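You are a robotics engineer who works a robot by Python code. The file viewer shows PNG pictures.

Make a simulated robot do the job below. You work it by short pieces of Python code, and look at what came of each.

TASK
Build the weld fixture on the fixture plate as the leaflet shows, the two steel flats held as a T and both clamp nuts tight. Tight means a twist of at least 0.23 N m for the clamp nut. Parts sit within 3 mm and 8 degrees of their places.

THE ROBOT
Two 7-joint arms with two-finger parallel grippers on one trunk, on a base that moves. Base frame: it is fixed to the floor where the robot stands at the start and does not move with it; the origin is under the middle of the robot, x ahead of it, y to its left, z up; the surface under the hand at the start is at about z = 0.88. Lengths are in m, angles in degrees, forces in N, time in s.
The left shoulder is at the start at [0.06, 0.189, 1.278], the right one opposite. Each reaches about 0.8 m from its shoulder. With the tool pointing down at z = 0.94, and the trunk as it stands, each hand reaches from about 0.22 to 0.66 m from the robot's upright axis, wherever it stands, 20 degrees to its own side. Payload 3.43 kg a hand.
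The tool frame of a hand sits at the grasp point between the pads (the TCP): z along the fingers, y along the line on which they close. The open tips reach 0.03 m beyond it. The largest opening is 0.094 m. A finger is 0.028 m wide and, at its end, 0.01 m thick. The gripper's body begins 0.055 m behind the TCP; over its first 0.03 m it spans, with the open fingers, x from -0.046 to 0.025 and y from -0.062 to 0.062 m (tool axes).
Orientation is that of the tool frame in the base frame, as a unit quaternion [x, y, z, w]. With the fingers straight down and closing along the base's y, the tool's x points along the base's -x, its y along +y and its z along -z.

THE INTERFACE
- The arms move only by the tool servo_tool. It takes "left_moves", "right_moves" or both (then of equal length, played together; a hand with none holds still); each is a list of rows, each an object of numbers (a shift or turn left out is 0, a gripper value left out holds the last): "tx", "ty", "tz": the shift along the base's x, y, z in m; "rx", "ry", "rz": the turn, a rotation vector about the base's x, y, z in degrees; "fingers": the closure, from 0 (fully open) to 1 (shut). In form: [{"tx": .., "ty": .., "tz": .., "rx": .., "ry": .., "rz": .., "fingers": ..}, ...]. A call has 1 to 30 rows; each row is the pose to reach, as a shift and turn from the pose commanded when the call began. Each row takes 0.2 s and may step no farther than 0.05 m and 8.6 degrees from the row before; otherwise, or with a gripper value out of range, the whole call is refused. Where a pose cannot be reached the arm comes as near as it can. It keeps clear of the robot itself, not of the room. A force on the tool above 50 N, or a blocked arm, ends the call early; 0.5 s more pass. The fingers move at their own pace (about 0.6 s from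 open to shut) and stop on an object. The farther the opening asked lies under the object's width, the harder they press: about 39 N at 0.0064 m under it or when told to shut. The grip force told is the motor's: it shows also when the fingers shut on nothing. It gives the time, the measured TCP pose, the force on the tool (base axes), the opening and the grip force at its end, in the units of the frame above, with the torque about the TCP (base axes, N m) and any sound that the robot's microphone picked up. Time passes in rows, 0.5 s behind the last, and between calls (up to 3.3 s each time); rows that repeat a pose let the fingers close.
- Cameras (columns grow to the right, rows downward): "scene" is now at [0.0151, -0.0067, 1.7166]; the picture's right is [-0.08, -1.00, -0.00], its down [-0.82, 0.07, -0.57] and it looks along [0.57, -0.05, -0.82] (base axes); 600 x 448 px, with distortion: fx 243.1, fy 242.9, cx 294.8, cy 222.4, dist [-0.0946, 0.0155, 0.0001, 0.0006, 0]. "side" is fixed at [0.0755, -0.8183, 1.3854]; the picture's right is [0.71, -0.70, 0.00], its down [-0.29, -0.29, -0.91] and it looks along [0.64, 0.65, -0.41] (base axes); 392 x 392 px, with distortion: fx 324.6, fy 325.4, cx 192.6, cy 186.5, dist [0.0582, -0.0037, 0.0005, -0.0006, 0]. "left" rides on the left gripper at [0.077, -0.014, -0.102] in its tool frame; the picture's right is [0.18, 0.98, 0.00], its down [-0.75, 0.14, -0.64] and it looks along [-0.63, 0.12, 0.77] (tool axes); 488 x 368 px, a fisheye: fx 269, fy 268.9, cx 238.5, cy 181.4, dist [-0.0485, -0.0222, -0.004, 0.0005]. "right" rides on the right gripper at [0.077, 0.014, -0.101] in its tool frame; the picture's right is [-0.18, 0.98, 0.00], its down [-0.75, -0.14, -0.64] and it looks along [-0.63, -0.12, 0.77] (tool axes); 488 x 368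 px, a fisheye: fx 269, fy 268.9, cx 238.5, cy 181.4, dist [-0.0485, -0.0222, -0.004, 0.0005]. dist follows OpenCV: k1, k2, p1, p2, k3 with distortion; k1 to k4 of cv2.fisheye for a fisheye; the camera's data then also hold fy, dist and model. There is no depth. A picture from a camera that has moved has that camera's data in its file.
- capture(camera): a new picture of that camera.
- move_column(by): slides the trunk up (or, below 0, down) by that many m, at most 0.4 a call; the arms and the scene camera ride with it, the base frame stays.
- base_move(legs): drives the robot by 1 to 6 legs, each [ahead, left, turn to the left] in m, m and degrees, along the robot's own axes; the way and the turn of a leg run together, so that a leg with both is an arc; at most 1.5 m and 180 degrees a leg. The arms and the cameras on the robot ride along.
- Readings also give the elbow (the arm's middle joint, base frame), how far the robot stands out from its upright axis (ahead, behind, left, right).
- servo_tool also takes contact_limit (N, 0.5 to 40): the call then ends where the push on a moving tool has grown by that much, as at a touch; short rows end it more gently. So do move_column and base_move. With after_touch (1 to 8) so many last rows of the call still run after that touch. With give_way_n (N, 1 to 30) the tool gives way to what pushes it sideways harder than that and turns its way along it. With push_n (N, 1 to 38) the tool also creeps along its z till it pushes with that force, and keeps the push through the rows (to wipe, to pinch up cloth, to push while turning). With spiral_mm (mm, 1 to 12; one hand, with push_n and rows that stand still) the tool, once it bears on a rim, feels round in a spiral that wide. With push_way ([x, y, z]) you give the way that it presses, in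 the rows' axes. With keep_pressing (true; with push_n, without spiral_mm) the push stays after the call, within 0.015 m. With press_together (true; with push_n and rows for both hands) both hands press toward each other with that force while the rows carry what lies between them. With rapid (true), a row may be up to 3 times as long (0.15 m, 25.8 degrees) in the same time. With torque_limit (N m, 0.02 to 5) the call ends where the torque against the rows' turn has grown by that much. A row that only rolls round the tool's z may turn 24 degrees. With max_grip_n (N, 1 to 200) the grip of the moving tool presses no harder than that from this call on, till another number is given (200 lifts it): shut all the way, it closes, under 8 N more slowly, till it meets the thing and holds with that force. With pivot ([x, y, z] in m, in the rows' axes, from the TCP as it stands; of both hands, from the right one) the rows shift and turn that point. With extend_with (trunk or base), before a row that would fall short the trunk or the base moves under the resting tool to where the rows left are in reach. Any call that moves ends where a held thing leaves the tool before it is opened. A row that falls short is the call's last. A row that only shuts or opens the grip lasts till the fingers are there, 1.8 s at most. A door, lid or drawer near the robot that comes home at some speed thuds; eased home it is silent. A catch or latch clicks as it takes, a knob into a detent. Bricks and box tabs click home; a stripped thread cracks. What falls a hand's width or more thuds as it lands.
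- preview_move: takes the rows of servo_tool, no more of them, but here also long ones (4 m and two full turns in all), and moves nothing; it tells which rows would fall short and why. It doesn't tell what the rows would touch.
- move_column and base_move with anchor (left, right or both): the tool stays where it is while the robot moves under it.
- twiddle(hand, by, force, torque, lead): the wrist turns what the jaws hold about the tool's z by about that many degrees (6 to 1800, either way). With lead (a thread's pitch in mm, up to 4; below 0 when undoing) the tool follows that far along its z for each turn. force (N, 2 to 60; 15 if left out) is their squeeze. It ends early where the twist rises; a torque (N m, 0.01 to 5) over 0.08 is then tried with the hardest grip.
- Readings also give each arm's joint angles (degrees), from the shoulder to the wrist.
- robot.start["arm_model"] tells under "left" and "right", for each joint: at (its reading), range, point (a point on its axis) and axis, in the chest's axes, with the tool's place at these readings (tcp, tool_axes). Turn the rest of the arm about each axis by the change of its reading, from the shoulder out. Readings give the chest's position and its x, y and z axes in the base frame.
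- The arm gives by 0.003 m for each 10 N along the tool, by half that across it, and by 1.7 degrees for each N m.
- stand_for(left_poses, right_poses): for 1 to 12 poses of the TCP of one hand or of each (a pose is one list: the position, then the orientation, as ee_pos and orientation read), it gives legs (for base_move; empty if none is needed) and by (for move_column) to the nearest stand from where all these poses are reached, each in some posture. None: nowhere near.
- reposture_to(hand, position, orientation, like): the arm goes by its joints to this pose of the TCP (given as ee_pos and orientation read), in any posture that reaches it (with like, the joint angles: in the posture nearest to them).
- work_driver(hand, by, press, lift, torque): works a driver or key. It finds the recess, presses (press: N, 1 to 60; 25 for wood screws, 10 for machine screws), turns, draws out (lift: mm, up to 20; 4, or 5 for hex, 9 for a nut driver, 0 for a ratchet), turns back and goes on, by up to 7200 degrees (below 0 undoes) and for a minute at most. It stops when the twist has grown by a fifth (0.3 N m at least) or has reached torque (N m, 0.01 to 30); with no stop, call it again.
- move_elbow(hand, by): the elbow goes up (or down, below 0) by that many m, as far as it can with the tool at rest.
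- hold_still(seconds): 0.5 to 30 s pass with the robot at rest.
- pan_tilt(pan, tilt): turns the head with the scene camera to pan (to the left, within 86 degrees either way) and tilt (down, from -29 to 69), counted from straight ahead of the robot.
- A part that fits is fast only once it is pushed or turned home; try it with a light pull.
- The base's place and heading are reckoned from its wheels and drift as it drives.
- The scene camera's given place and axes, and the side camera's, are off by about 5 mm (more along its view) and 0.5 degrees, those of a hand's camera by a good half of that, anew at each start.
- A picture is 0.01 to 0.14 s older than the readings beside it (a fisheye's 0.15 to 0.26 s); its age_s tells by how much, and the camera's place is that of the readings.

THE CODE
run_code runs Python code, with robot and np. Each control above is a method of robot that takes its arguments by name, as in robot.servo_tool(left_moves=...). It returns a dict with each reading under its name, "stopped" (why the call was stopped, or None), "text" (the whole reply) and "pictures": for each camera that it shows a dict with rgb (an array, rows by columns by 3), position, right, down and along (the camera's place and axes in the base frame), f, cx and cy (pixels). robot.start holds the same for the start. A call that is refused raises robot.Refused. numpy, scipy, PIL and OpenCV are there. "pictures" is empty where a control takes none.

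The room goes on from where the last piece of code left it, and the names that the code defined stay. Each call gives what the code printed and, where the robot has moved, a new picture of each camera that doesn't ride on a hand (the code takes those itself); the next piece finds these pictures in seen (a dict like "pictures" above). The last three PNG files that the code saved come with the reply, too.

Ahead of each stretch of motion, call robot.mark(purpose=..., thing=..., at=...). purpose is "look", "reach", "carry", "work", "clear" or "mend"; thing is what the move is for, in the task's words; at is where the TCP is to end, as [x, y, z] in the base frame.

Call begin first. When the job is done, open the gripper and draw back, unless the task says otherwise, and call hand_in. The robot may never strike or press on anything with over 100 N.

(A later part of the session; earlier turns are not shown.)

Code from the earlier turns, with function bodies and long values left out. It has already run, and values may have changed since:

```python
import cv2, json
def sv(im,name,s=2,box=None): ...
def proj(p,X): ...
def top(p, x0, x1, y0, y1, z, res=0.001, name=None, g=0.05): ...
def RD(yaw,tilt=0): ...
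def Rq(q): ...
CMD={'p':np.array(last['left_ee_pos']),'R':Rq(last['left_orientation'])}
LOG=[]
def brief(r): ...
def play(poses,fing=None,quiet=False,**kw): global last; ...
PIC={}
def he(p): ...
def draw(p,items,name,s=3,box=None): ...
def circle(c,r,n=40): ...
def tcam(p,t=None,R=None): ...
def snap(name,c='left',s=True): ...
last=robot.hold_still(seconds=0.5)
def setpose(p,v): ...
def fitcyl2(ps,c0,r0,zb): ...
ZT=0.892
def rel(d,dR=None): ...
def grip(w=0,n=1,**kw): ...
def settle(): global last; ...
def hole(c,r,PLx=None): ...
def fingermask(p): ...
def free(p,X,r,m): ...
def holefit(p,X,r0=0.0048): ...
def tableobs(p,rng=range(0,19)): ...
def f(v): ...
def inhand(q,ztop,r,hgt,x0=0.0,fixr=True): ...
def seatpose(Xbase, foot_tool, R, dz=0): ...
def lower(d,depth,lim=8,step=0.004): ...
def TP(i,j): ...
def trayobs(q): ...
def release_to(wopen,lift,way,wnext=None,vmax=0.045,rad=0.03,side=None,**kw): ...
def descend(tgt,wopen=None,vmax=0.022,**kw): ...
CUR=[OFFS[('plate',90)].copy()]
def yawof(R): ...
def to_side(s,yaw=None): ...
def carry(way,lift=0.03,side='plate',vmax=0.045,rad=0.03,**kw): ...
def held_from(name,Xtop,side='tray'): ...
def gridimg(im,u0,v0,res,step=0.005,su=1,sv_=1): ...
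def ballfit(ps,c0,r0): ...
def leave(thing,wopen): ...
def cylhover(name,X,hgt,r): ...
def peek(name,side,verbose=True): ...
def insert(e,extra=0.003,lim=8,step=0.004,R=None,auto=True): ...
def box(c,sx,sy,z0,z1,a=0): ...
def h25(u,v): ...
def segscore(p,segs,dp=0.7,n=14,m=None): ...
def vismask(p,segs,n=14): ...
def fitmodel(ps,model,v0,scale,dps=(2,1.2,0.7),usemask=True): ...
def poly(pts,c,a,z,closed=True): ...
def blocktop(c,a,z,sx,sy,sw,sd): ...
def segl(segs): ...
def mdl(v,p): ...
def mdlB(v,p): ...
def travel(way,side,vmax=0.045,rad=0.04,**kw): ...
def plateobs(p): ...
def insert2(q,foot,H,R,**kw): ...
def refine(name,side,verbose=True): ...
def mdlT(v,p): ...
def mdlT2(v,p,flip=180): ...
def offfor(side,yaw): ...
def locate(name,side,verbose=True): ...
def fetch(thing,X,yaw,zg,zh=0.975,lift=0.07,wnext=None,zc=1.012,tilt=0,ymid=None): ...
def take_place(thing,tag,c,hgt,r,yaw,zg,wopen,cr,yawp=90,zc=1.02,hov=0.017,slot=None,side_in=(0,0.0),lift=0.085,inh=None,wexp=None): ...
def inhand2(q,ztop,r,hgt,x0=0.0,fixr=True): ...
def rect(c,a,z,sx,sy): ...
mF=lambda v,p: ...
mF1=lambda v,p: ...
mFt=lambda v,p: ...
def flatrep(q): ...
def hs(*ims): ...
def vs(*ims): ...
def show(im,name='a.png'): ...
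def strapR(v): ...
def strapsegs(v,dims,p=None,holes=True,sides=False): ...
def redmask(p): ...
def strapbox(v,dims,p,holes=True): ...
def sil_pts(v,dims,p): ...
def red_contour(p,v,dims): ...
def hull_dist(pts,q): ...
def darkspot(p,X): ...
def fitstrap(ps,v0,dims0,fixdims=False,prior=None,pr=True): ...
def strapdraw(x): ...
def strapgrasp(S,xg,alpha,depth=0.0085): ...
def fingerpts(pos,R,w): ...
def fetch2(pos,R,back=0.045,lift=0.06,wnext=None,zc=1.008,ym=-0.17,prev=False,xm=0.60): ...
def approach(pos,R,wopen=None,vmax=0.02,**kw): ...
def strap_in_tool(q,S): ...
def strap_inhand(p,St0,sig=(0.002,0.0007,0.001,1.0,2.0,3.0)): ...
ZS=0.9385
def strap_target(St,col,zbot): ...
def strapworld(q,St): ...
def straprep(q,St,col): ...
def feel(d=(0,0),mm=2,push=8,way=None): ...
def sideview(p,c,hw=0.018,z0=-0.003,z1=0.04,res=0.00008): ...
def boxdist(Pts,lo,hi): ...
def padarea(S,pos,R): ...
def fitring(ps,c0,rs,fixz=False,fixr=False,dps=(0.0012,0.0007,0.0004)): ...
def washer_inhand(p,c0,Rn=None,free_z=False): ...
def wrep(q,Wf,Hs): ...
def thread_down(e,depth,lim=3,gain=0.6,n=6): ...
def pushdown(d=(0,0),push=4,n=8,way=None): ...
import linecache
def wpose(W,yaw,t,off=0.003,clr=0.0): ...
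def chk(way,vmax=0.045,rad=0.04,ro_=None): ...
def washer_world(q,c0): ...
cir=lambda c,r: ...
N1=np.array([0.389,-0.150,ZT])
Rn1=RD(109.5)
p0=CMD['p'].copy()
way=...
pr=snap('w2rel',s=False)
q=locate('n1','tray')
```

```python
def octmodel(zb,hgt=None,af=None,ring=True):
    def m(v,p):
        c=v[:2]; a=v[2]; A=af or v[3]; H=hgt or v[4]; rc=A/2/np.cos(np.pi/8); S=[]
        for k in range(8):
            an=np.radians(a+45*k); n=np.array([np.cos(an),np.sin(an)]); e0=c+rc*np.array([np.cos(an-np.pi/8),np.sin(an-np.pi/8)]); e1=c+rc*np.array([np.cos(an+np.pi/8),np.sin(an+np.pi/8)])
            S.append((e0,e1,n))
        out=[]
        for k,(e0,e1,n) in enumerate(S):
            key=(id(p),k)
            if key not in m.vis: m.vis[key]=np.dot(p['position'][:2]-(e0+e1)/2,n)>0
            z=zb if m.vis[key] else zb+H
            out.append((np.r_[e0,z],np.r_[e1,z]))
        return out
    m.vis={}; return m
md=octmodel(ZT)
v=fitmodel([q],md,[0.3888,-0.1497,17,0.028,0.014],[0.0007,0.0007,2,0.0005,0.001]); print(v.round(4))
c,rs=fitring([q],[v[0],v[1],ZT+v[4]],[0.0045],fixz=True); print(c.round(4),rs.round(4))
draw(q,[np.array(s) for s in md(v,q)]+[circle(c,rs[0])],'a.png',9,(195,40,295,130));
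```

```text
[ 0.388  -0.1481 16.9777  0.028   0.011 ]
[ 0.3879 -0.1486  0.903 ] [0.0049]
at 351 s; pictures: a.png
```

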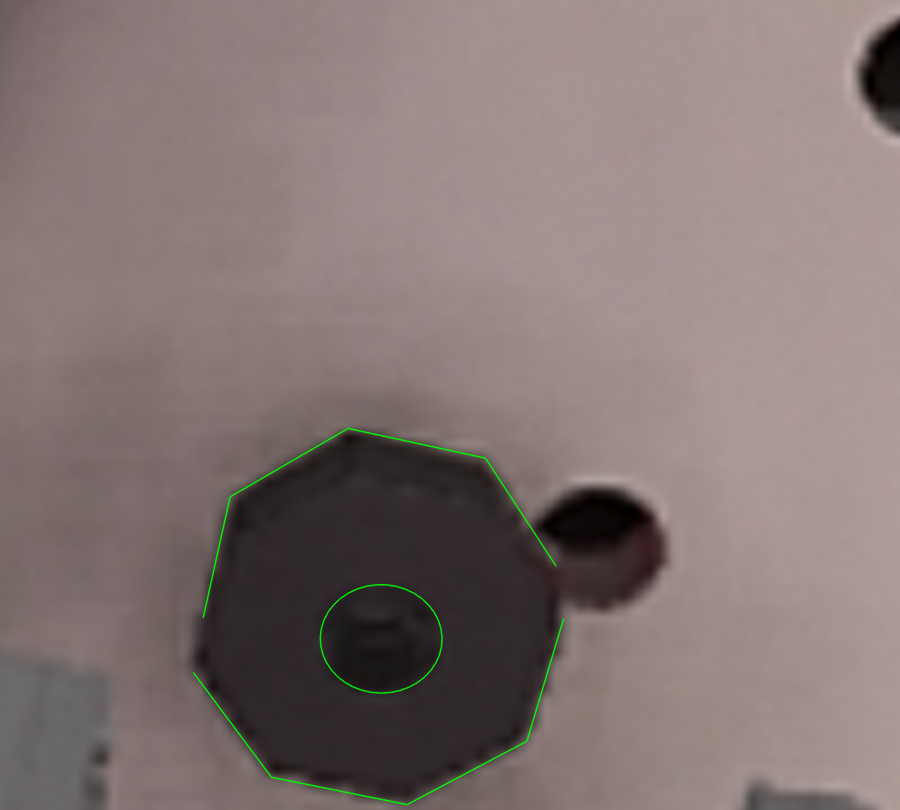

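```python
def views(X,maxd=0.26):
    L=[]
    for k,p in PIC.items():
        if not k.endswith('r') or 'tc' not in p: continue
        uv=proj(p,np.array([X]))[0]; d=np.array(X)-p['position']
        if 25<uv[0]<463 and 20<uv[1]<200 and np.linalg.norm(d)<maxd and np.hypot(uv[0]-238,uv[1]-181)<215: L.append((k,uv,np.linalg.norm(d),np.degrees(np.arctan2(-d[2],np.hypot(*d[:2])))))
    return L
for nm,X in(('a.png',[0.3885,-0.149,0.899]),('b.png',[0.4715,0.051,0.899])):
    L=sorted(views(X),key=lambda l:l[3])[:12]; ims=[]
    for k,uv,d,el in L:
        im=sideview(PIC[k],np.r_[X[:2],ZT],0.024,-0.016,0.032,0.00015).copy(); cv2.putText(im,'%s %.0f'%(k,el),(60,300),0,0.7,(0,255,255),2); ims.append(im)
    while len(ims)%4: ims.append(ims[0]*0)
    show(vs(*[hs(*ims[i:i+4]) for i in range(0,len(ims),4)]),nm)
```

```text
at 351 s; pictures: a.png, b.png
```

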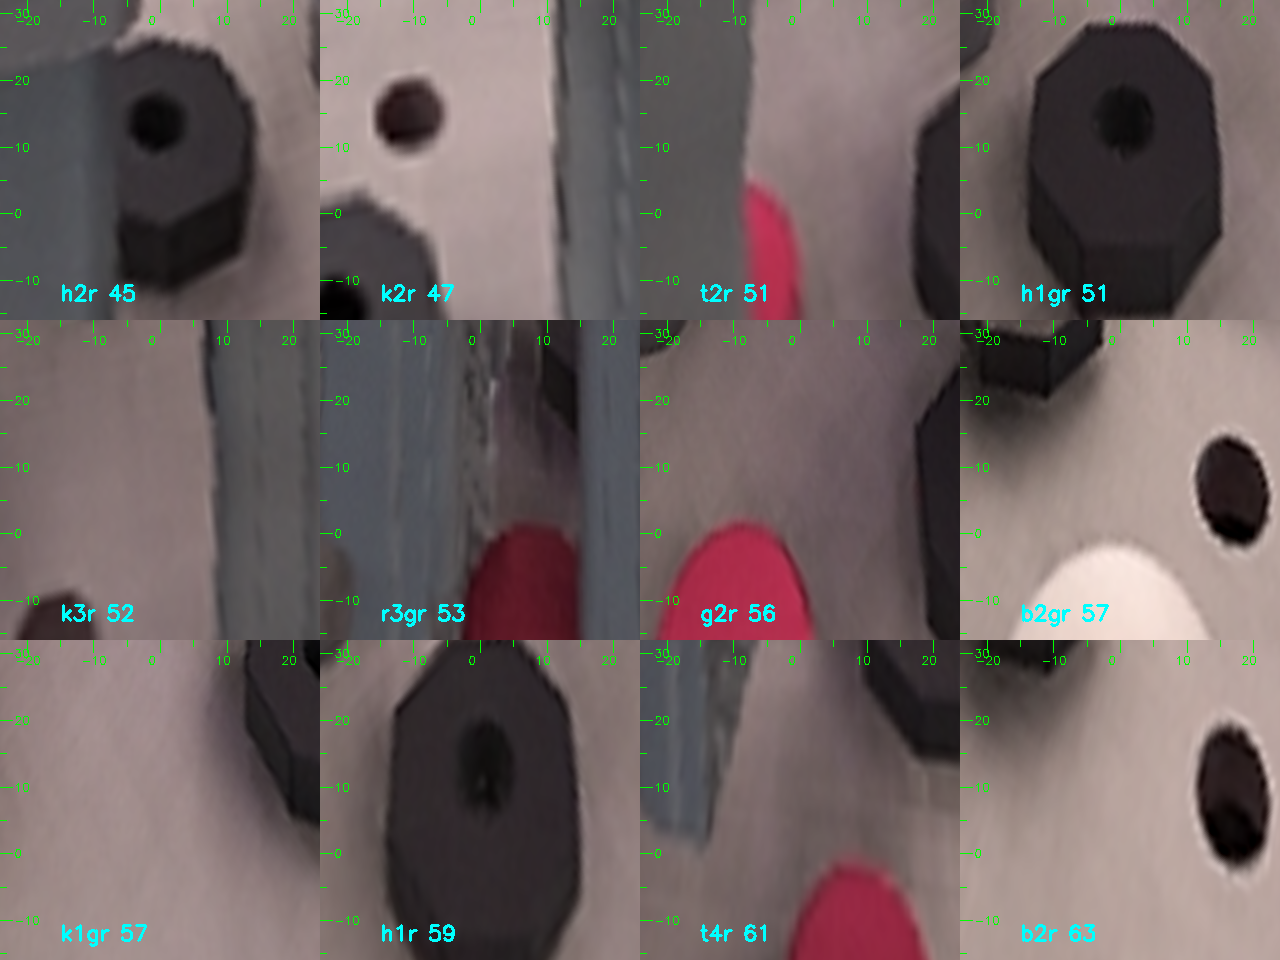

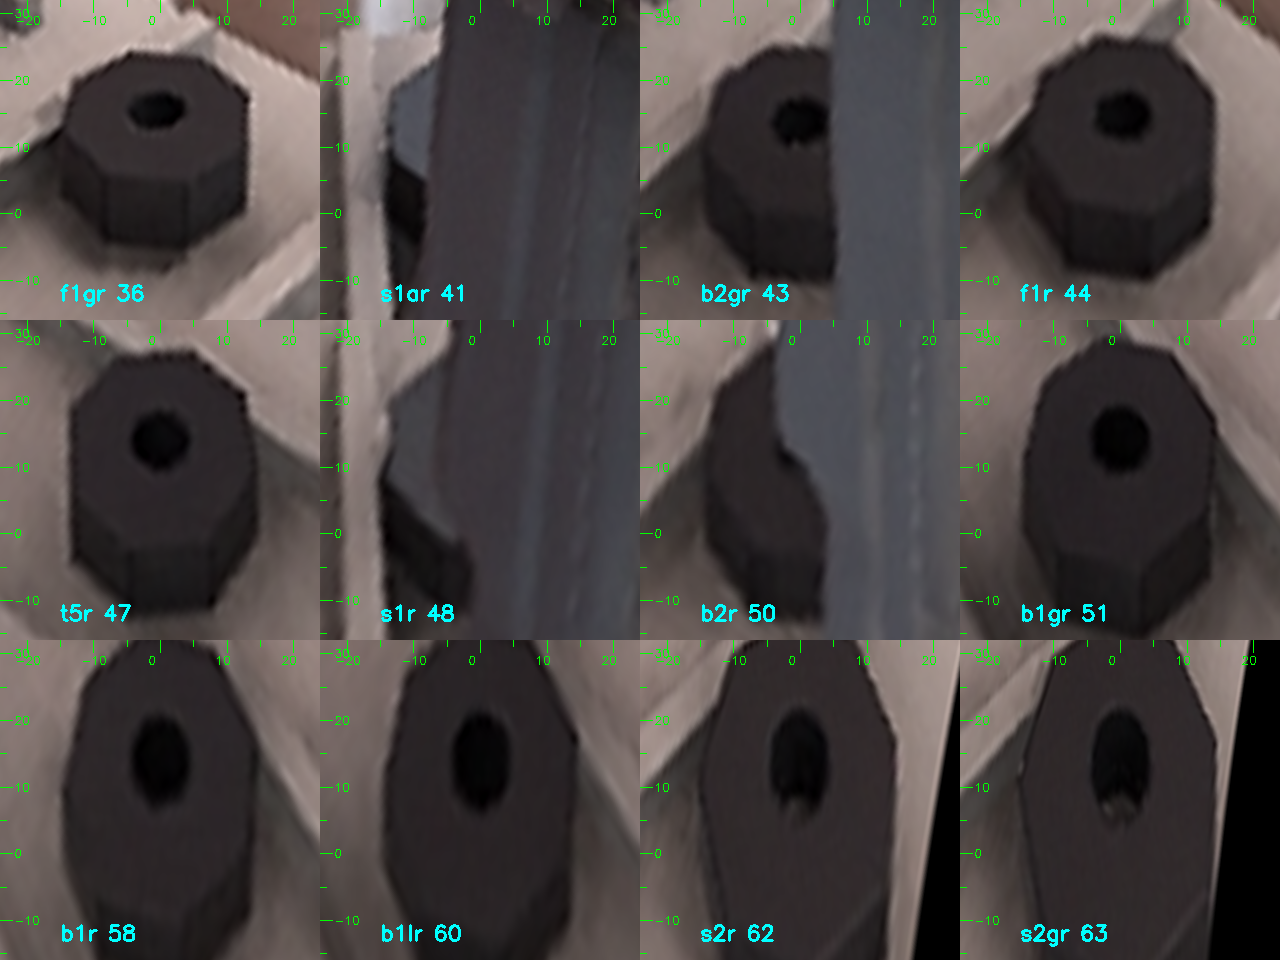

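```python
md=octmodel(ZT+0.004,0.010)
v=fitmodel([q],md,[0.3888,-0.1497,17,0.028],[0.0007,0.0007,2,0.0005]); print(v.round(4))
c,rs=fitring([q],[v[0],v[1],ZT+0.014],[0.0045],fixz=True); print(c.round(4),rs.round(4))
Rn1=RD(90+v[2]); tgt=(np.r_[v[:2],ZT+0.003+0.030],Rn1)
descend(tgt,contact_limit=6); settle()
g=locate('n1a','tray')
md=octmodel(ZT+0.004,0.010,0.028)
v2=fitmodel([g],md,v[:3],[0.0005,0.0005,2]); c,rs=fitring([g],[v[0],v[1],ZT+0.014],[0.0043],fixz=True,fixr=True)
print(v2.round(4),c.round(4),'in tool',g['Rc'].inv().apply(np.r_[v2[:2],ZT]-g['tc']).round(4),g['Rc'].inv().apply(c-g['tc']).round(4))
show(hs(draw(g,[np.array(s) for s in md(v2,g)]+[circle(c,rs[0])],None,5,(160,50,320,200)),draw(g,[],None,5,(160,50,320,200))))
```

```text
[ 0.3887 -0.1494 15.3941  0.0277]
[ 0.3886 -0.1498  0.906 ] [0.0048]
t 353.3 pos [0.3876, -0.1508, 0.9286] yaw 105.3 z [ 0.001 -0.006 -1.   ] F [0.9, -0.4, 0.6] M [-0.02, 0.0, 0.0] w 0.0383 g 0.0 stop None
  >> left joints allow a turn about the tool's z of: [170.0, -180.0]
n1a n 0 9 d [ 1.9 -2.1 -0. ] [ 0.11  0.   -0.01] res 0.09 TCP [ 0.3901 -0.1495  0.9258] map-read [ 2.5  1.4 -3.1] z [-0.    -0.002 -1.   ]
[ 0.3885 -0.1495 15.0887] [ 0.3878 -0.15    0.906 ] in tool [-0.0005  0.0015  0.0338] [-0.0002  0.0023  0.0198]
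at 354 s; pictures: scene, side, a.png
```

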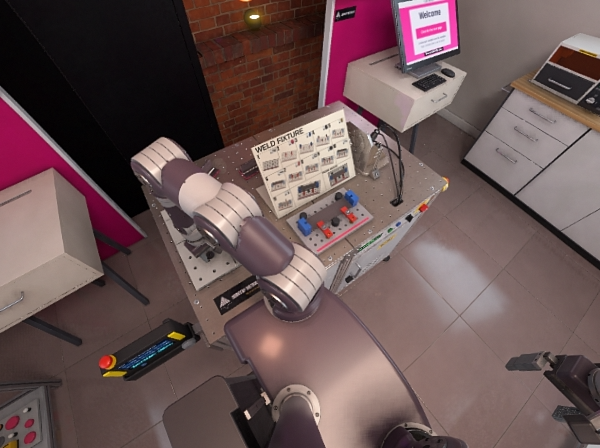

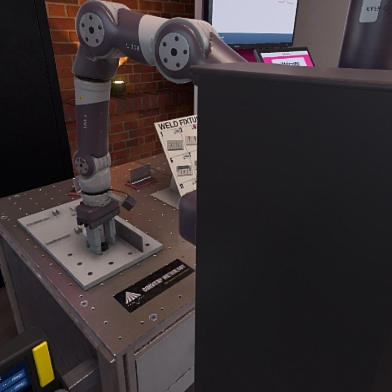

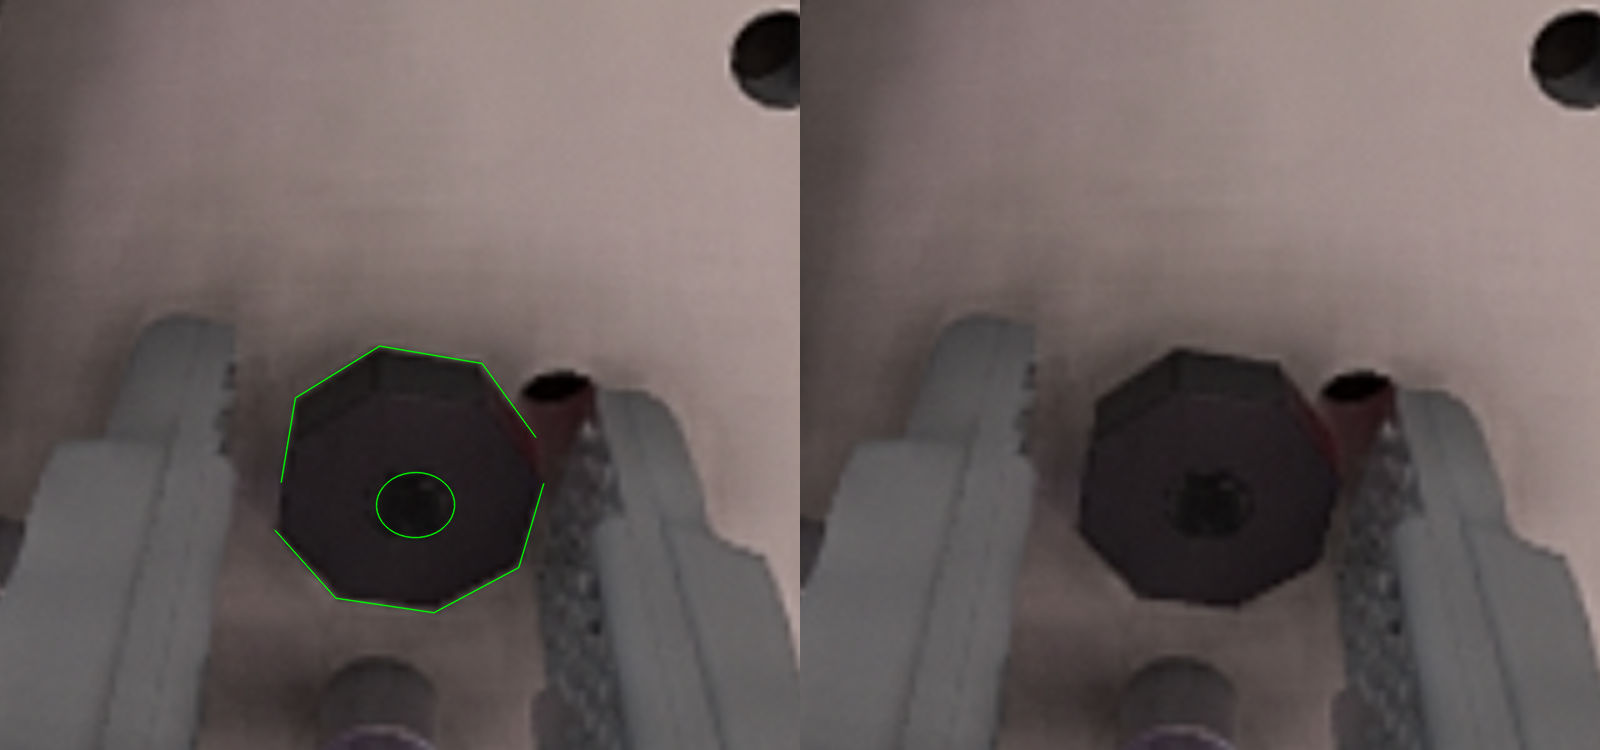

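```python
grip(0); print(last['left_gripper_width'])
g=peek('n1g','tray'); Nf=g['Rc'].inv().apply(np.r_[v2[:2],ZT]-g['tc']); Nf[1]=0; print(Nf.round(4))
def nut_inhand(p,Nf,af=0.0274):
    c=tcam(p); vis={}
    def m(v,pp):
        rc=af/2/np.cos(np.pi/8); out=[]
        for k in (0,1,7,3,4,5):
            an=np.radians(v[2]+45*k); e=[v[:2]+rc*np.array([np.cos(an+s),np.sin(an+s)]) for s in(-np.pi/8,np.pi/8)]
            z=Nf[2]-0.004 if k in(0,1,7) else Nf[2]-0.014
            out.append((np.r_[e[0],z],np.r_[e[1],z]))
        return out
    v=fitmodel([c],m,[Nf[0],Nf[1],0],[0.0004,0.0004,1],usemask=False)
    return np.r_[v[:2],Nf[2]],v[2],m(v,c)
Ni,a,segs=nut_inhand(g,Nf); print(Ni.round(4),a)
Hs=np.r_[hole(3,2)[:2],ZS]; Rp=RD(170); tp=seatpose(Hs,Nf,Rp,0.007)
robot.mark(purpose="carry",thing="clamp nut",at=[float(x) for x in tp[0]-[0,0,0.008]])
if 0.023<last['left_gripper_width']<0.029:
    carry([([0.43,-0.17,1.012],RD(110)),([0.62,-0.25,1.015],RD(140)),([tp[0][0]-0.004,tp[0][1],1.012],Rp),tp],lift=0.07,rad=0.03); settle()
    print(last['left_joint angles'])
    q=locate('n1h','plate'); Ni,a,segs=nut_inhand(q,Nf); print(Ni.round(4),a); e=wrep(q,Ni,Hs)
    Sb=np.r_[Hs[:2],0.9265]
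    show(hs(draw(q,[circle(Sb,0.004),circle(Sb,0.011),circle(Hs,0.004)],None,5,(160,20,320,200)),draw(tcam(q),[np.array(s) for s in segs],None,5,(160,20,320,200))))
```

```text
t 354.5 pos [0.3879, -0.1507, 0.9286] yaw 105.1 z [-0.002 -0.006 -1.   ] F [-0.2, -0.3, 0.6] M [0.01, 0.0, -0.02] w 0.0268 g 39.0 stop None
  >> left joints allow a turn about the tool's z of: [170.0, -180.0]
0.0268
n1g n 0 9 d [ 2.1 -1.5  0. ] [ 0.08 -0.    0.  ] res 0.09 TCP [ 0.3905 -0.1489  0.9256] map-read [ 2.6  1.8 -3. ] z [ 0.    -0.004 -1.   ]
[-0.      0.      0.0336]
[-0.0006 -0.      0.0336] -1.6693581800361261
t 358.4 pos [0.7933, -0.3015, 0.9829] yaw 170.4 z [-0.002  0.002 -1.   ] F [-0.3, 0.5, -0.2] M [0.01, -0.02, 0.0] w 0.0268 g 39.3 stop None
  >> left joints allow a turn about the tool's z of: [300.0, -40.0]
[35.7, 45.7, 9.2, 117.3, -0.7, 7.7, 135.0]
n1h n 4 5 d [ 4.  -1.7 -0.3] [-0.28  0.1  -0.04] res 0.26 TCP [ 0.7942 -0.302   0.9786] map-read [ 1.3 -0.9 -4.3] z [-0.002 -0.002 -1.   ]
[-0.0009  0.      0.0336] -0.4500203423866422
hole-stud [-1.3 -1.   6.5]
at 359 s; pictures: scene, side, a.png
```

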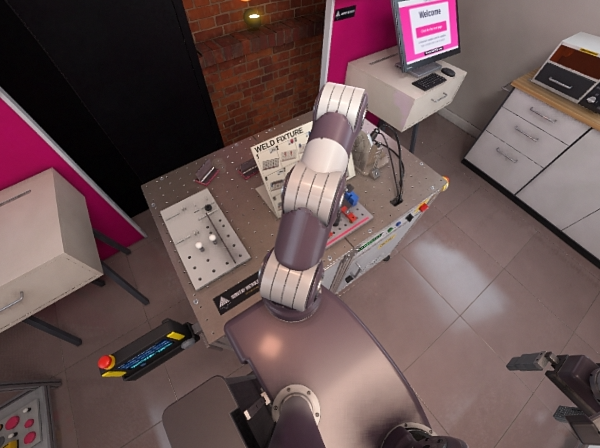

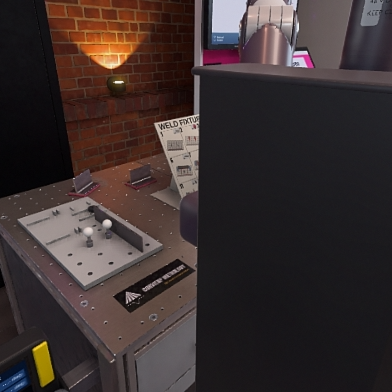

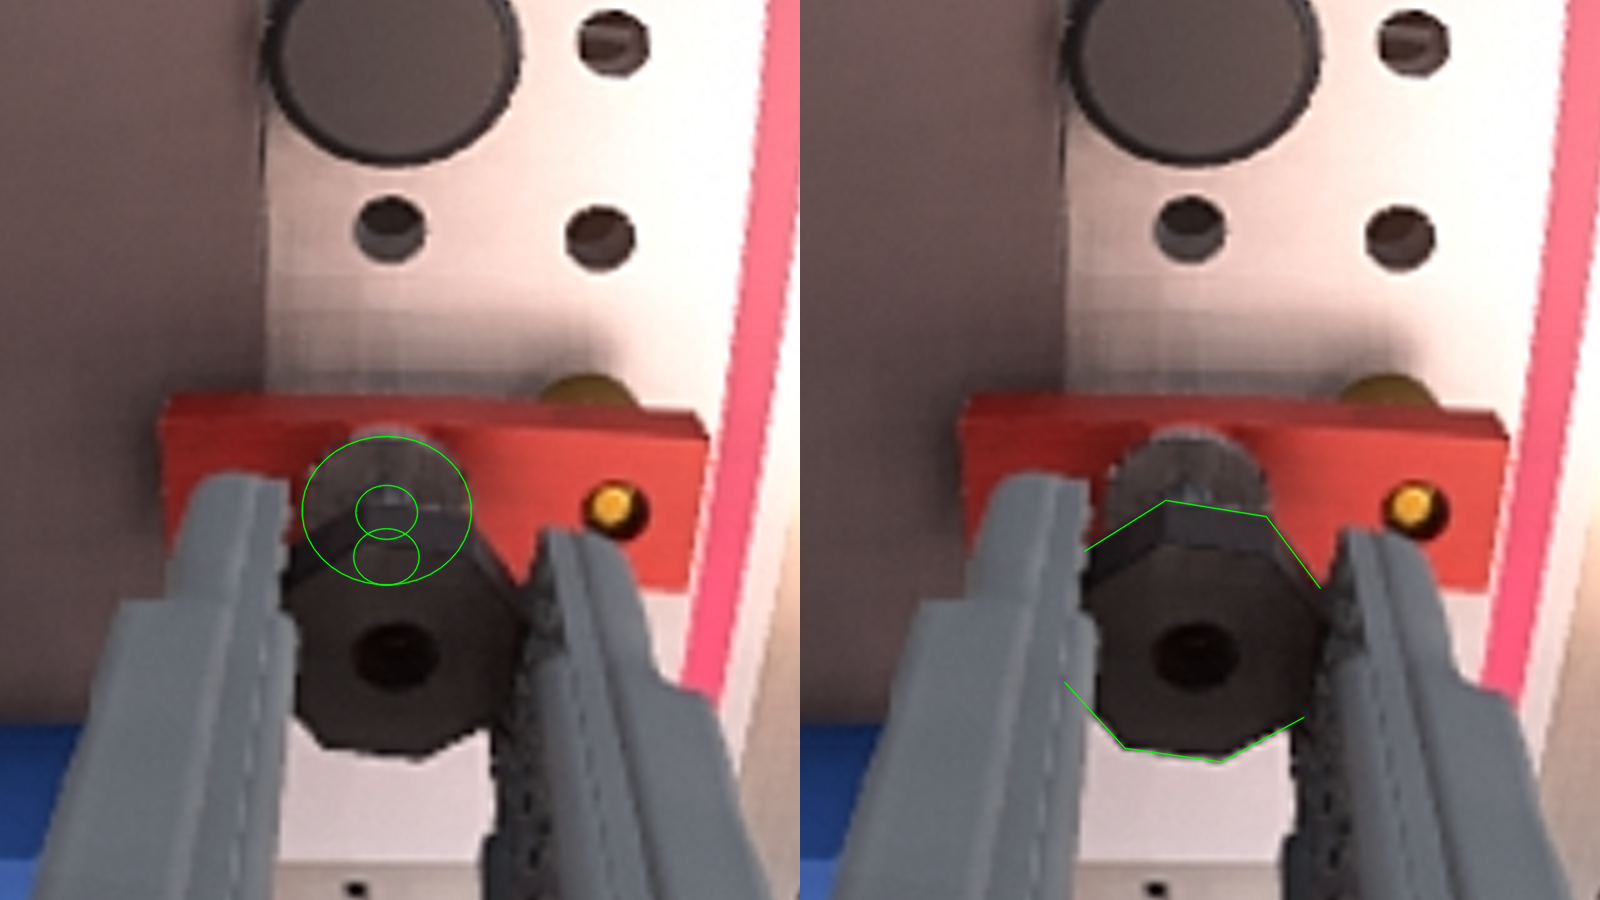

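```python
Nf=np.array([-0.0004,0,0.0333]); e=wrep(q,Nf,Hs)
d=-np.r_[e[:2],0]*0.85
poses=[rel(d+[0,0,-0.002])]+[rel(d+[0,0,-z]) for z in np.linspace(0.0045,0.0195,7)]
z0=last['left_ee_pos'][2]; r=play(poses,contact_limit=3); print('sank %.1f'%((z0-r['left_ee_pos'][2])*1000)); print([l for l in r['text'].split('\n') if 'sound' in l or 'heard' in l])
if r['stopped']: CMD['p']=CMD['p']+CUR[0]
q=peek('n1i','plate'); e=wrep(q,Nf,Hs)
show(hs(draw(q,[circle(Sb,0.011),circle(Hs,0.004)],None,5,(160,20,320,200)),draw(q,[],None,5,(160,20,320,200))))
```

```text
hole-stud [-0.8 -1.   6.8]
t 360.4 pos [0.7951, -0.3006, 0.9763] yaw 170.4 z [-0.002  0.    -1.   ] F [-0.5, -0.1, 1.1] M [0.01, 0.02, 0.01] w 0.0268 g 38.8 stop stopped in row 5 (left hand): the force on the tool changed by as much as was asked; the commanded pose now lies on the row's line, as far along as the tool got
  >> left joints allow a turn about the tool's z of: [310.0, -40.0]
  >> stopped in row 5 (left hand): the force on the tool changed by as much as was asked; the commanded pose now lies on the row's line, as far along as the tool got
sank 6.6
[]
n1i n 4 5 d [ 2.4 -1.2 -0.3] [-0.15  0.12  0.05] res 0.39 TCP [ 0.796  -0.301   0.9721] map-read [ 0.9 -0.4 -4.2] z [-0.004 -0.002 -1.   ]
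hole-stud [ 0.9 -0.   0.3]
at 360 s; pictures: scene, side, a.png
```

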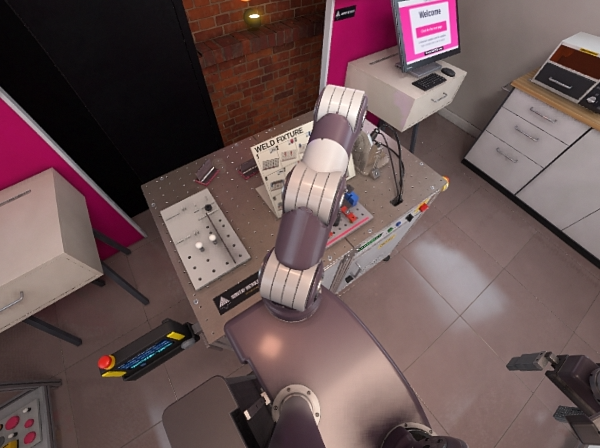

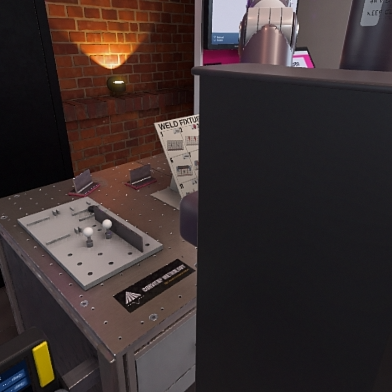

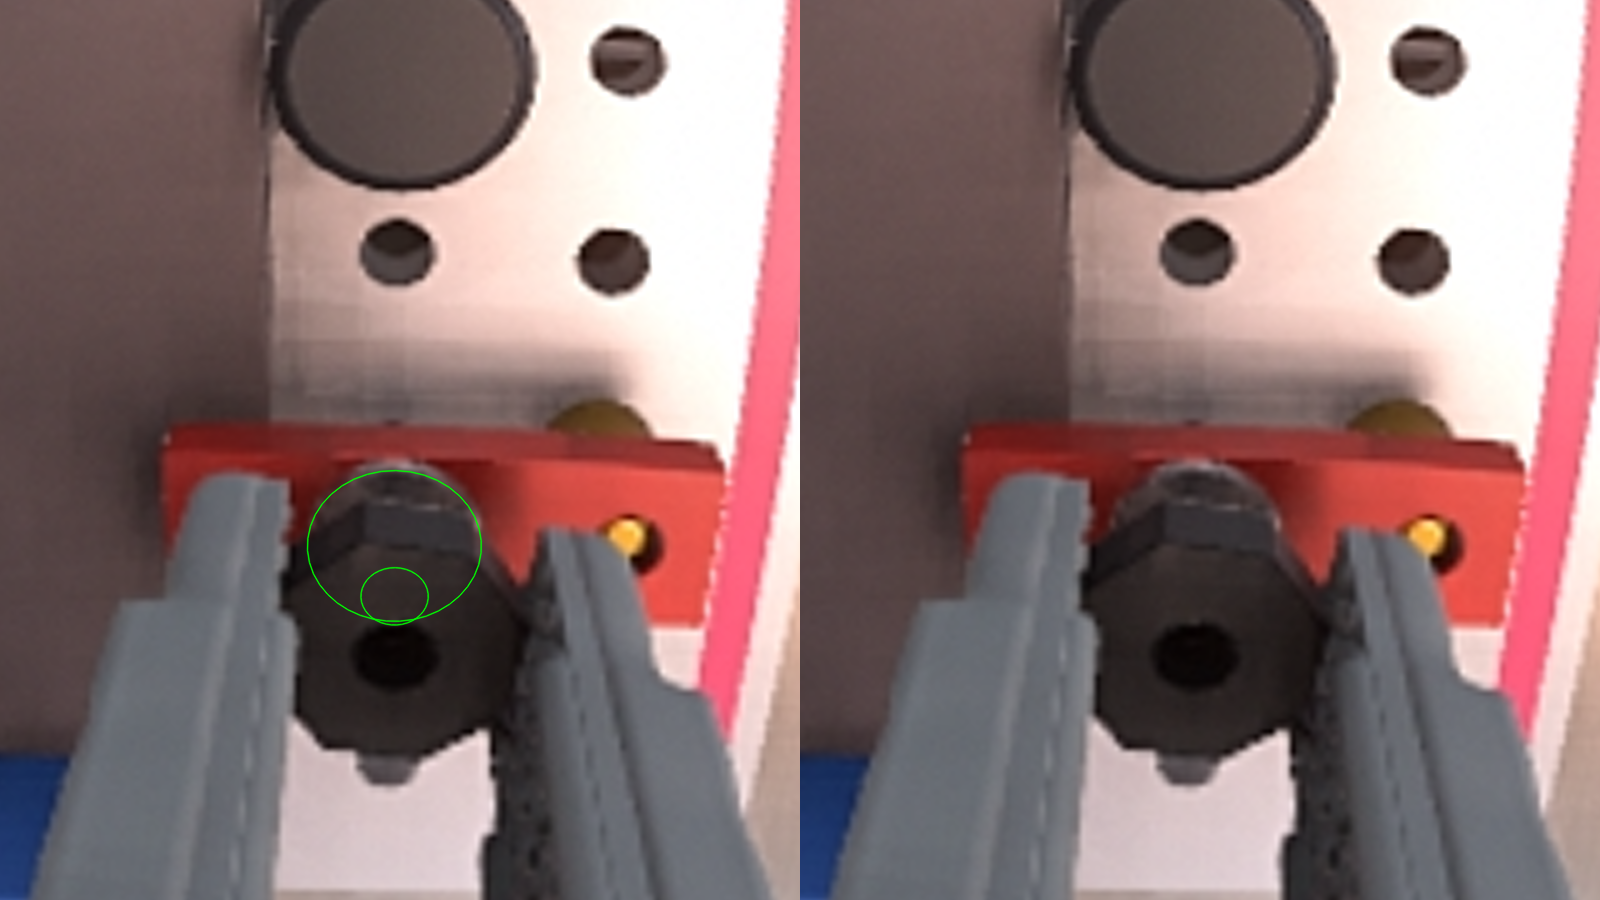

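```python
pushdown((-0.0008,0.0),push=4,n=6); print([l for l in last['text'].split('\n') if 'sound' in l or 'heard' in l])
q=peek('n1j','plate'); e=wrep(q,Nf,Hs)
show(hs(draw(q,[circle(Sb,0.011),circle(Hs,0.004)],None,5,(160,20,320,200)),draw(q,[],None,5,(160,20,320,200))))
```

```text
t 361.9 pos [0.7937, -0.2999, 0.9724] yaw 170.4 z [-0.004  0.    -1.   ] F [-2.1, -1.1, 1.3] M [0.0, 0.09, -0.02] w 0.0268 g 38.8 stop None
  >> left joints allow a turn about the tool's z of: [310.0, -40.0]
sank 3.9
[]
n1j n 4 5 d [ 2.9 -1.3  0. ] [-0.23  0.14 -0.13] res 0.22 TCP [ 0.7952 -0.3007  0.9698] map-read [ 1.5 -0.8 -2.6] z [-0.005 -0.004 -1.   ]
hole-stud [ 0.1  0.2 -2. ]
at 362 s; pictures: scene, side, a.png
```

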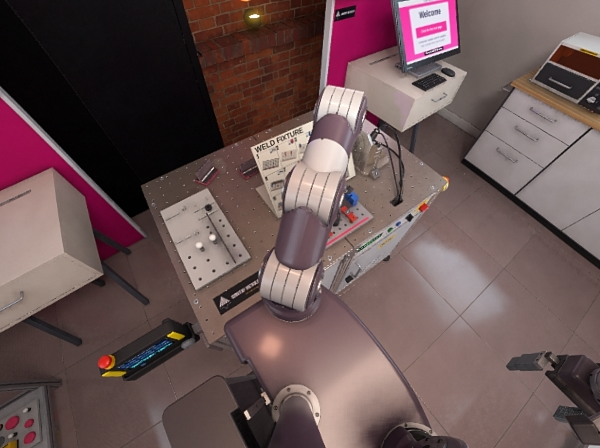

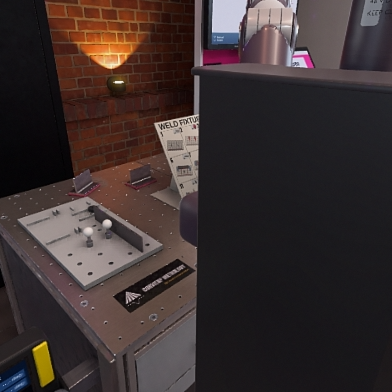

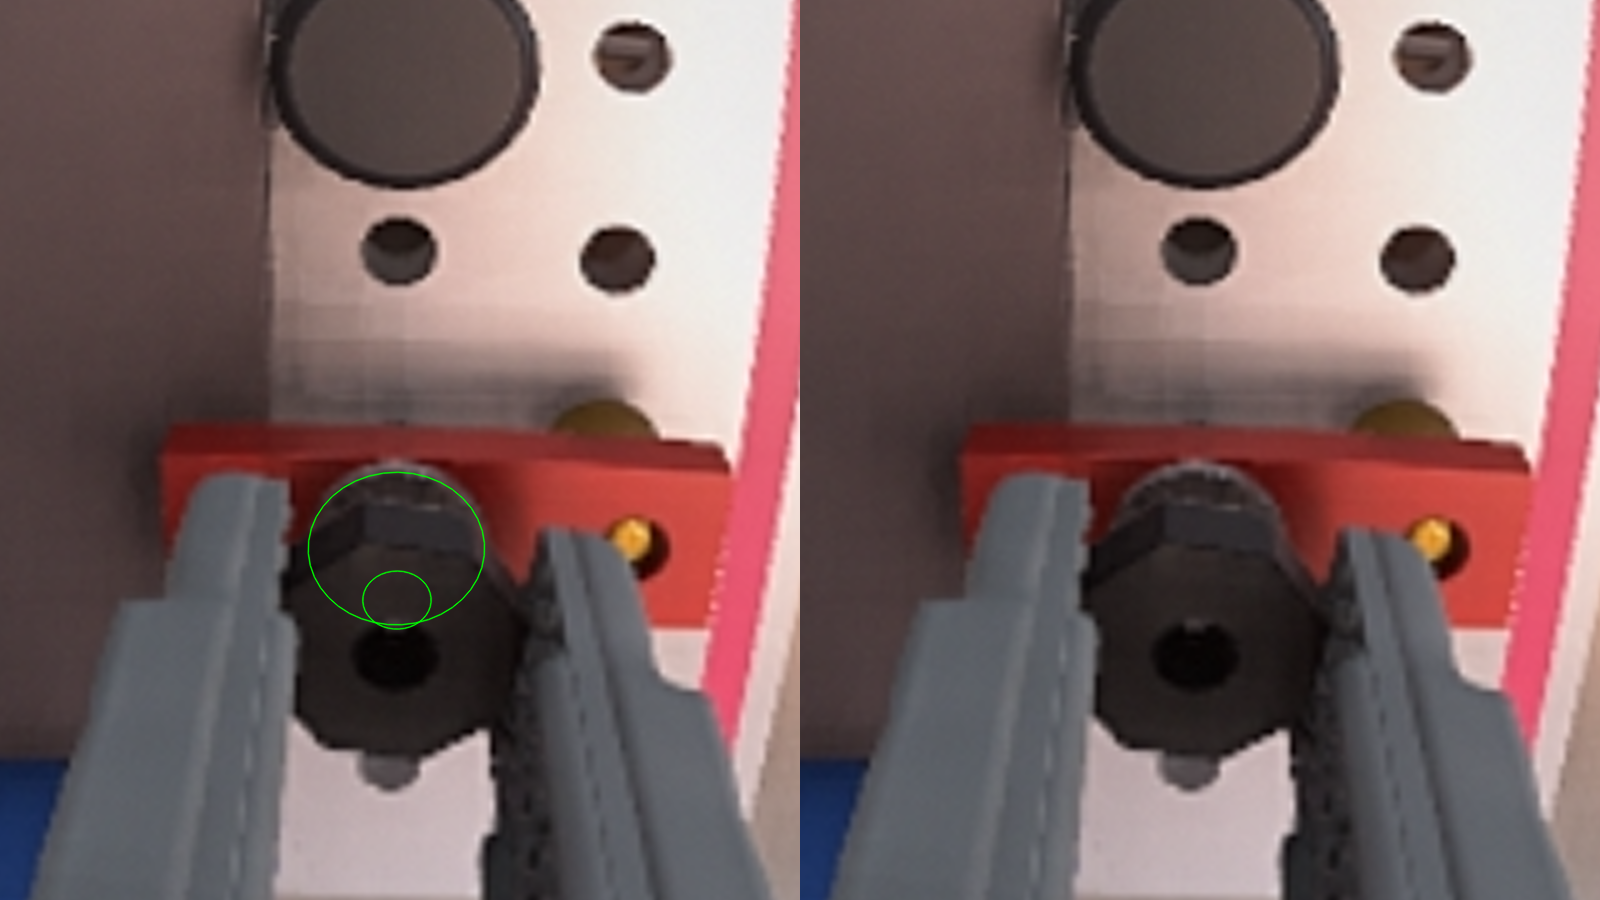

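```python
def roll(deg,step=21,**kw):
    global last
    n=int(np.ceil(abs(deg)/step)); rows=[dict(rz=-float(deg)*(i+1)/n) for i in range(n)]
    z0=last['left_ee_pos'][2]; r=robot.servo_tool(left_moves=rows,**kw); last=r; LOG.append(r['text'])
    CMD['p']=np.array(r['left_ee_pos'])+CUR[0]; CMD['R']=Rq(r['left_orientation']); brief(r)
    print('sank %.1f'%((z0-r['left_ee_pos'][2])*1000),[l for l in r['text'].split('\n') if 'sound' in l or 'heard' in l]); return r
robot.mark(purpose="work",thing="clamp nut",at=[0.7946,-0.301,0.960])
r=roll(294,push_n=4,torque_limit=0.15); print(r['text'])
q=peek('n1k','plate'); e=wrep(q,Nf,Hs)
show(hs(draw(q,[circle(Sb,0.011),circle(Hs,0.004)],None,5,(160,20,320,200)),draw(q,[],None,5,(160,20,320,200))))
```

```text
t 365.3 pos [0.792, -0.3005, 0.9674] yaw -123.8 z [ 0.001 -0.002 -1.   ] F [-3.5, -1.5, 2.0] M [-0.02, -0.04, 0.03] w 0.0268 g 39.0 stop None
  >> left joints allow a turn about the tool's z of: [10.0, -330.0]
sank 5.0 []
time: 365.3
left_ee_pos: [0.792, -0.3005, 0.9674]
left_orientation: [0.882, 0.471, 0.0, 0.001]
left_contact_force: [-3.5, -1.5, 2.0]
left_moment: [-0.02, -0.04, 0.03]
left_gripper_width: 0.0268
left_finger_force: 39.0
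left_joint angles: [35.9, 46.2, 13.6, 113.3, 1.1, 6.9, -161.2]
left_elbow: [0.7391, -0.3381, 1.4373]
right_ee_pos: [0.7972, -0.9321, 1.2167]
right_orientation: [-0.003, 1.0, 0.0, 0.0]
right_contact_force: [-0.2, 0.3, 0.0]
right_moment: [0.0, -0.01, 0.02]
right_gripper_width: 0.0937
right_finger_force: 0.2
right_joint angles: [11.9, -7.7, 23.1, 116.9, 0.0, 47.8, -11.9]
right_elbow: [0.5791, -0.8885, 1.5776]
left joints allow a turn about the tool's z of: [10.0, -330.0]
trunk travel left (down, up): [-0.85, 0.14]
robot x, y, heading: [0.4626, -0.6886, 0.3]
stands out: [0.387, 0.253, 0.484, 0.308]
chest position: [0.4636, -0.6888, 1.2777]
chest axes: [[1.0, 0.0065, -0.0005], [-0.0065, 1.0, -0.0003], [0.0005, 0.0003, 1.0]]
head pan, tilt: [55.0, 58.0]
n1k n 5 15 d [ 1.8  1.2 -1.2] [-0.17 -0.02  0.14] res 0.30 TCP [ 0.7947 -0.3012  0.9631] map-read [ 2.7 -0.7 -4.3] z [ 0.    -0.006 -1.   ]
hole-stud [-0.1 -0.7 -8.7]
at 365 s; pictures: scene, side, a.png
```

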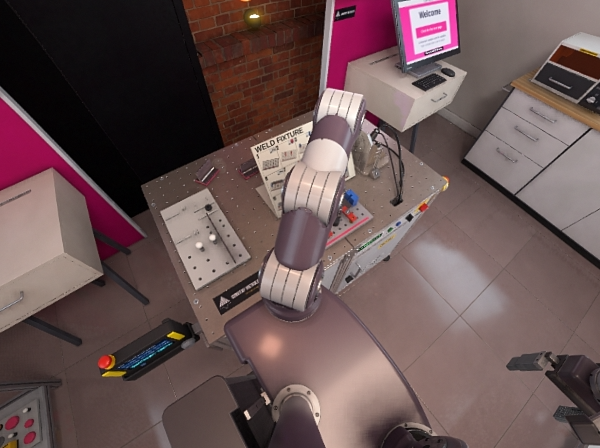

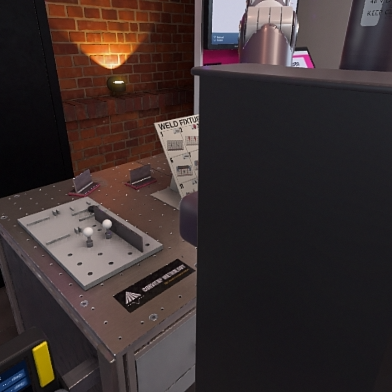

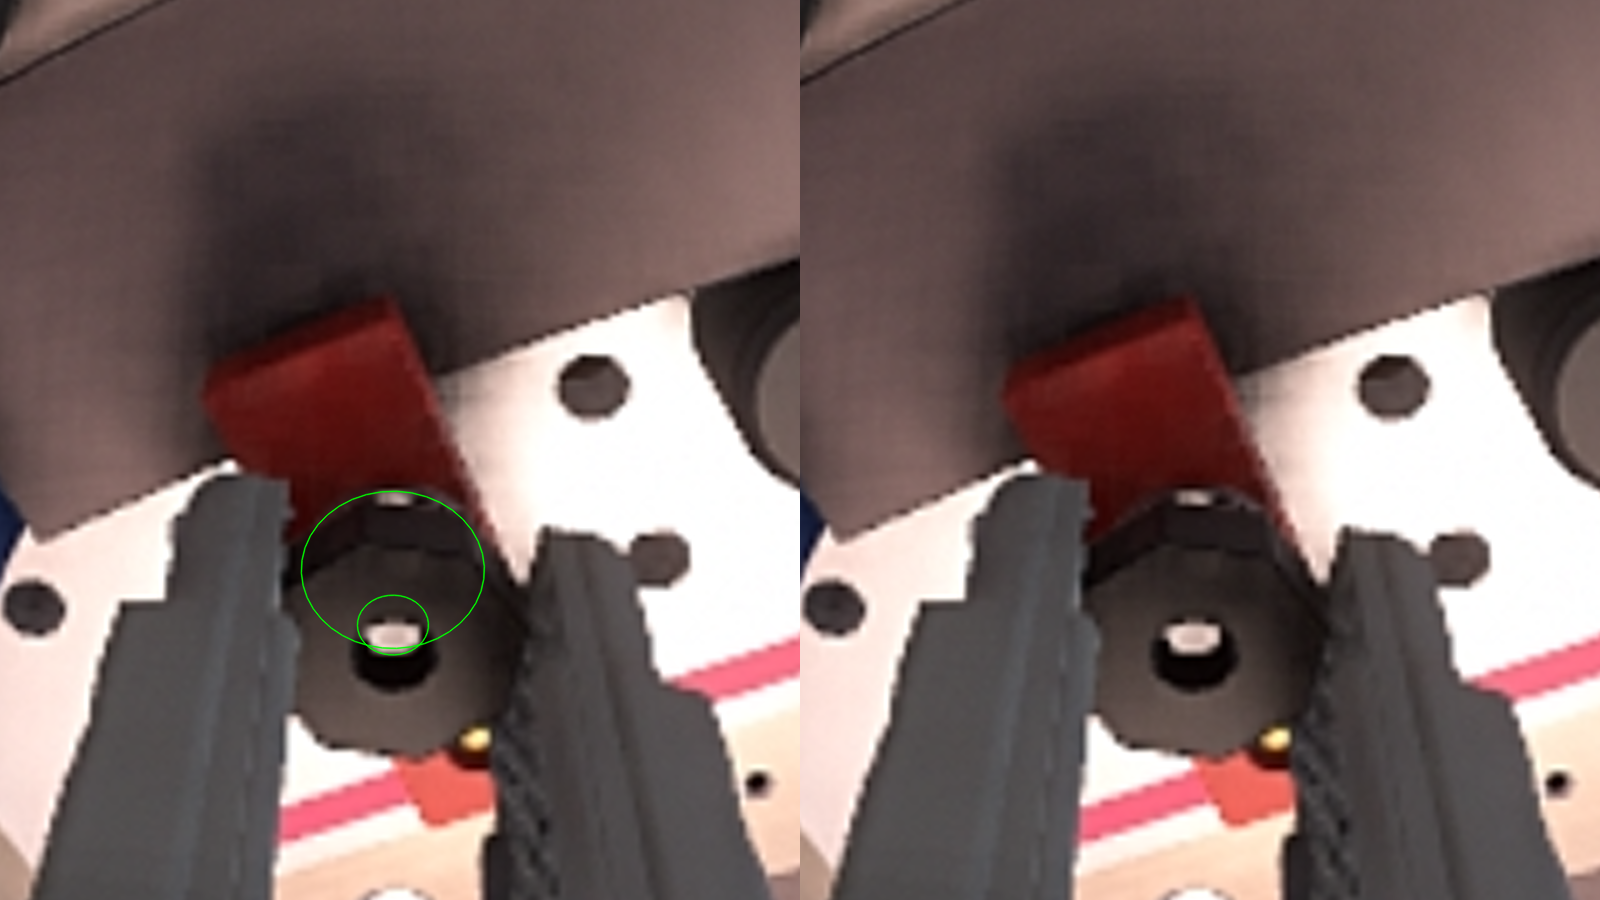

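```python
z0=last['left_ee_pos'][2]
r=robot.twiddle(hand='left',by=1440,force=15,torque=0.35,lead=1.25); last=r; LOG.append(r['text']); print(r['text'])
CMD['p']=np.array(r['left_ee_pos'])+CUR[0]; CMD['R']=Rq(r['left_orientation'])
q=peek('n1m','plate'); e=wrep(q,Nf,Hs)
show(hs(draw(q,[circle(Sb,0.011),circle(Hs,0.004),circle(np.r_[Hs[:2],0.9405],0.0043)],None,5,(160,20,320,200)),draw(q,[],None,5,(160,20,320,200))))
```

```text
time: 430.1
left_ee_pos: [0.7932, -0.3006, 0.9633]
left_orientation: [0.841, 0.541, -0.002, -0.004]
left_contact_force: [-0.3, 0.0, -0.2]
left_mean force: [0.12, -0.08, 0.11]
left_moment: [-0.04, -0.01, 0.01]
left_gripper_width: 0.042
left_finger_force: 0.2
left_joint angles: [35.5, 40.1, 26.0, 105.6, -3.3, 8.5, -147.1]
left_elbow: [0.7314, -0.3462, 1.4304]
right_ee_pos: [0.7977, -0.932, 1.2186]
right_orientation: [-0.003, 1.0, 0.0, 0.0]
right_contact_force: [-0.1, -0.1, 0.7]
right_mean force: [-0.14, -0.11, -0.09]
right_moment: [0.03, -0.01, 0.02]
right_gripper_width: 0.0937
right_finger_force: 0.1
right_joint angles: [11.9, -7.7, 23.2, 116.9, 0.0, 47.8, -11.9]
right_elbow: [0.5791, -0.8885, 1.5776]
trunk travel left (down, up): [-0.85, 0.14]
robot x, y, heading: [0.4626, -0.6885, 0.3]
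stands out: [0.387, 0.253, 0.486, 0.307]
chest position: [0.4646, -0.6883, 1.2768]
chest axes: [[1.0, 0.0065, -0.001], [-0.0065, 1.0, -0.0006], [0.001, 0.0006, 1.0]]
head pan, tilt: [55.0, 58.0]
fingers rolled: 1070.0
strokes: 7
n1m n 5 17 d [ 2.   0.7 -0.5] [-0.22  0.1  -0.11] res 0.32 TCP [ 0.7941 -0.3016  0.9593] map-read [ 0.9 -1.  -4. ] z [-0.008  0.001 -1.   ]
hole-stud [ -0.9  -1.  -12.5]
at 430 s; pictures: scene, side, a.png
```

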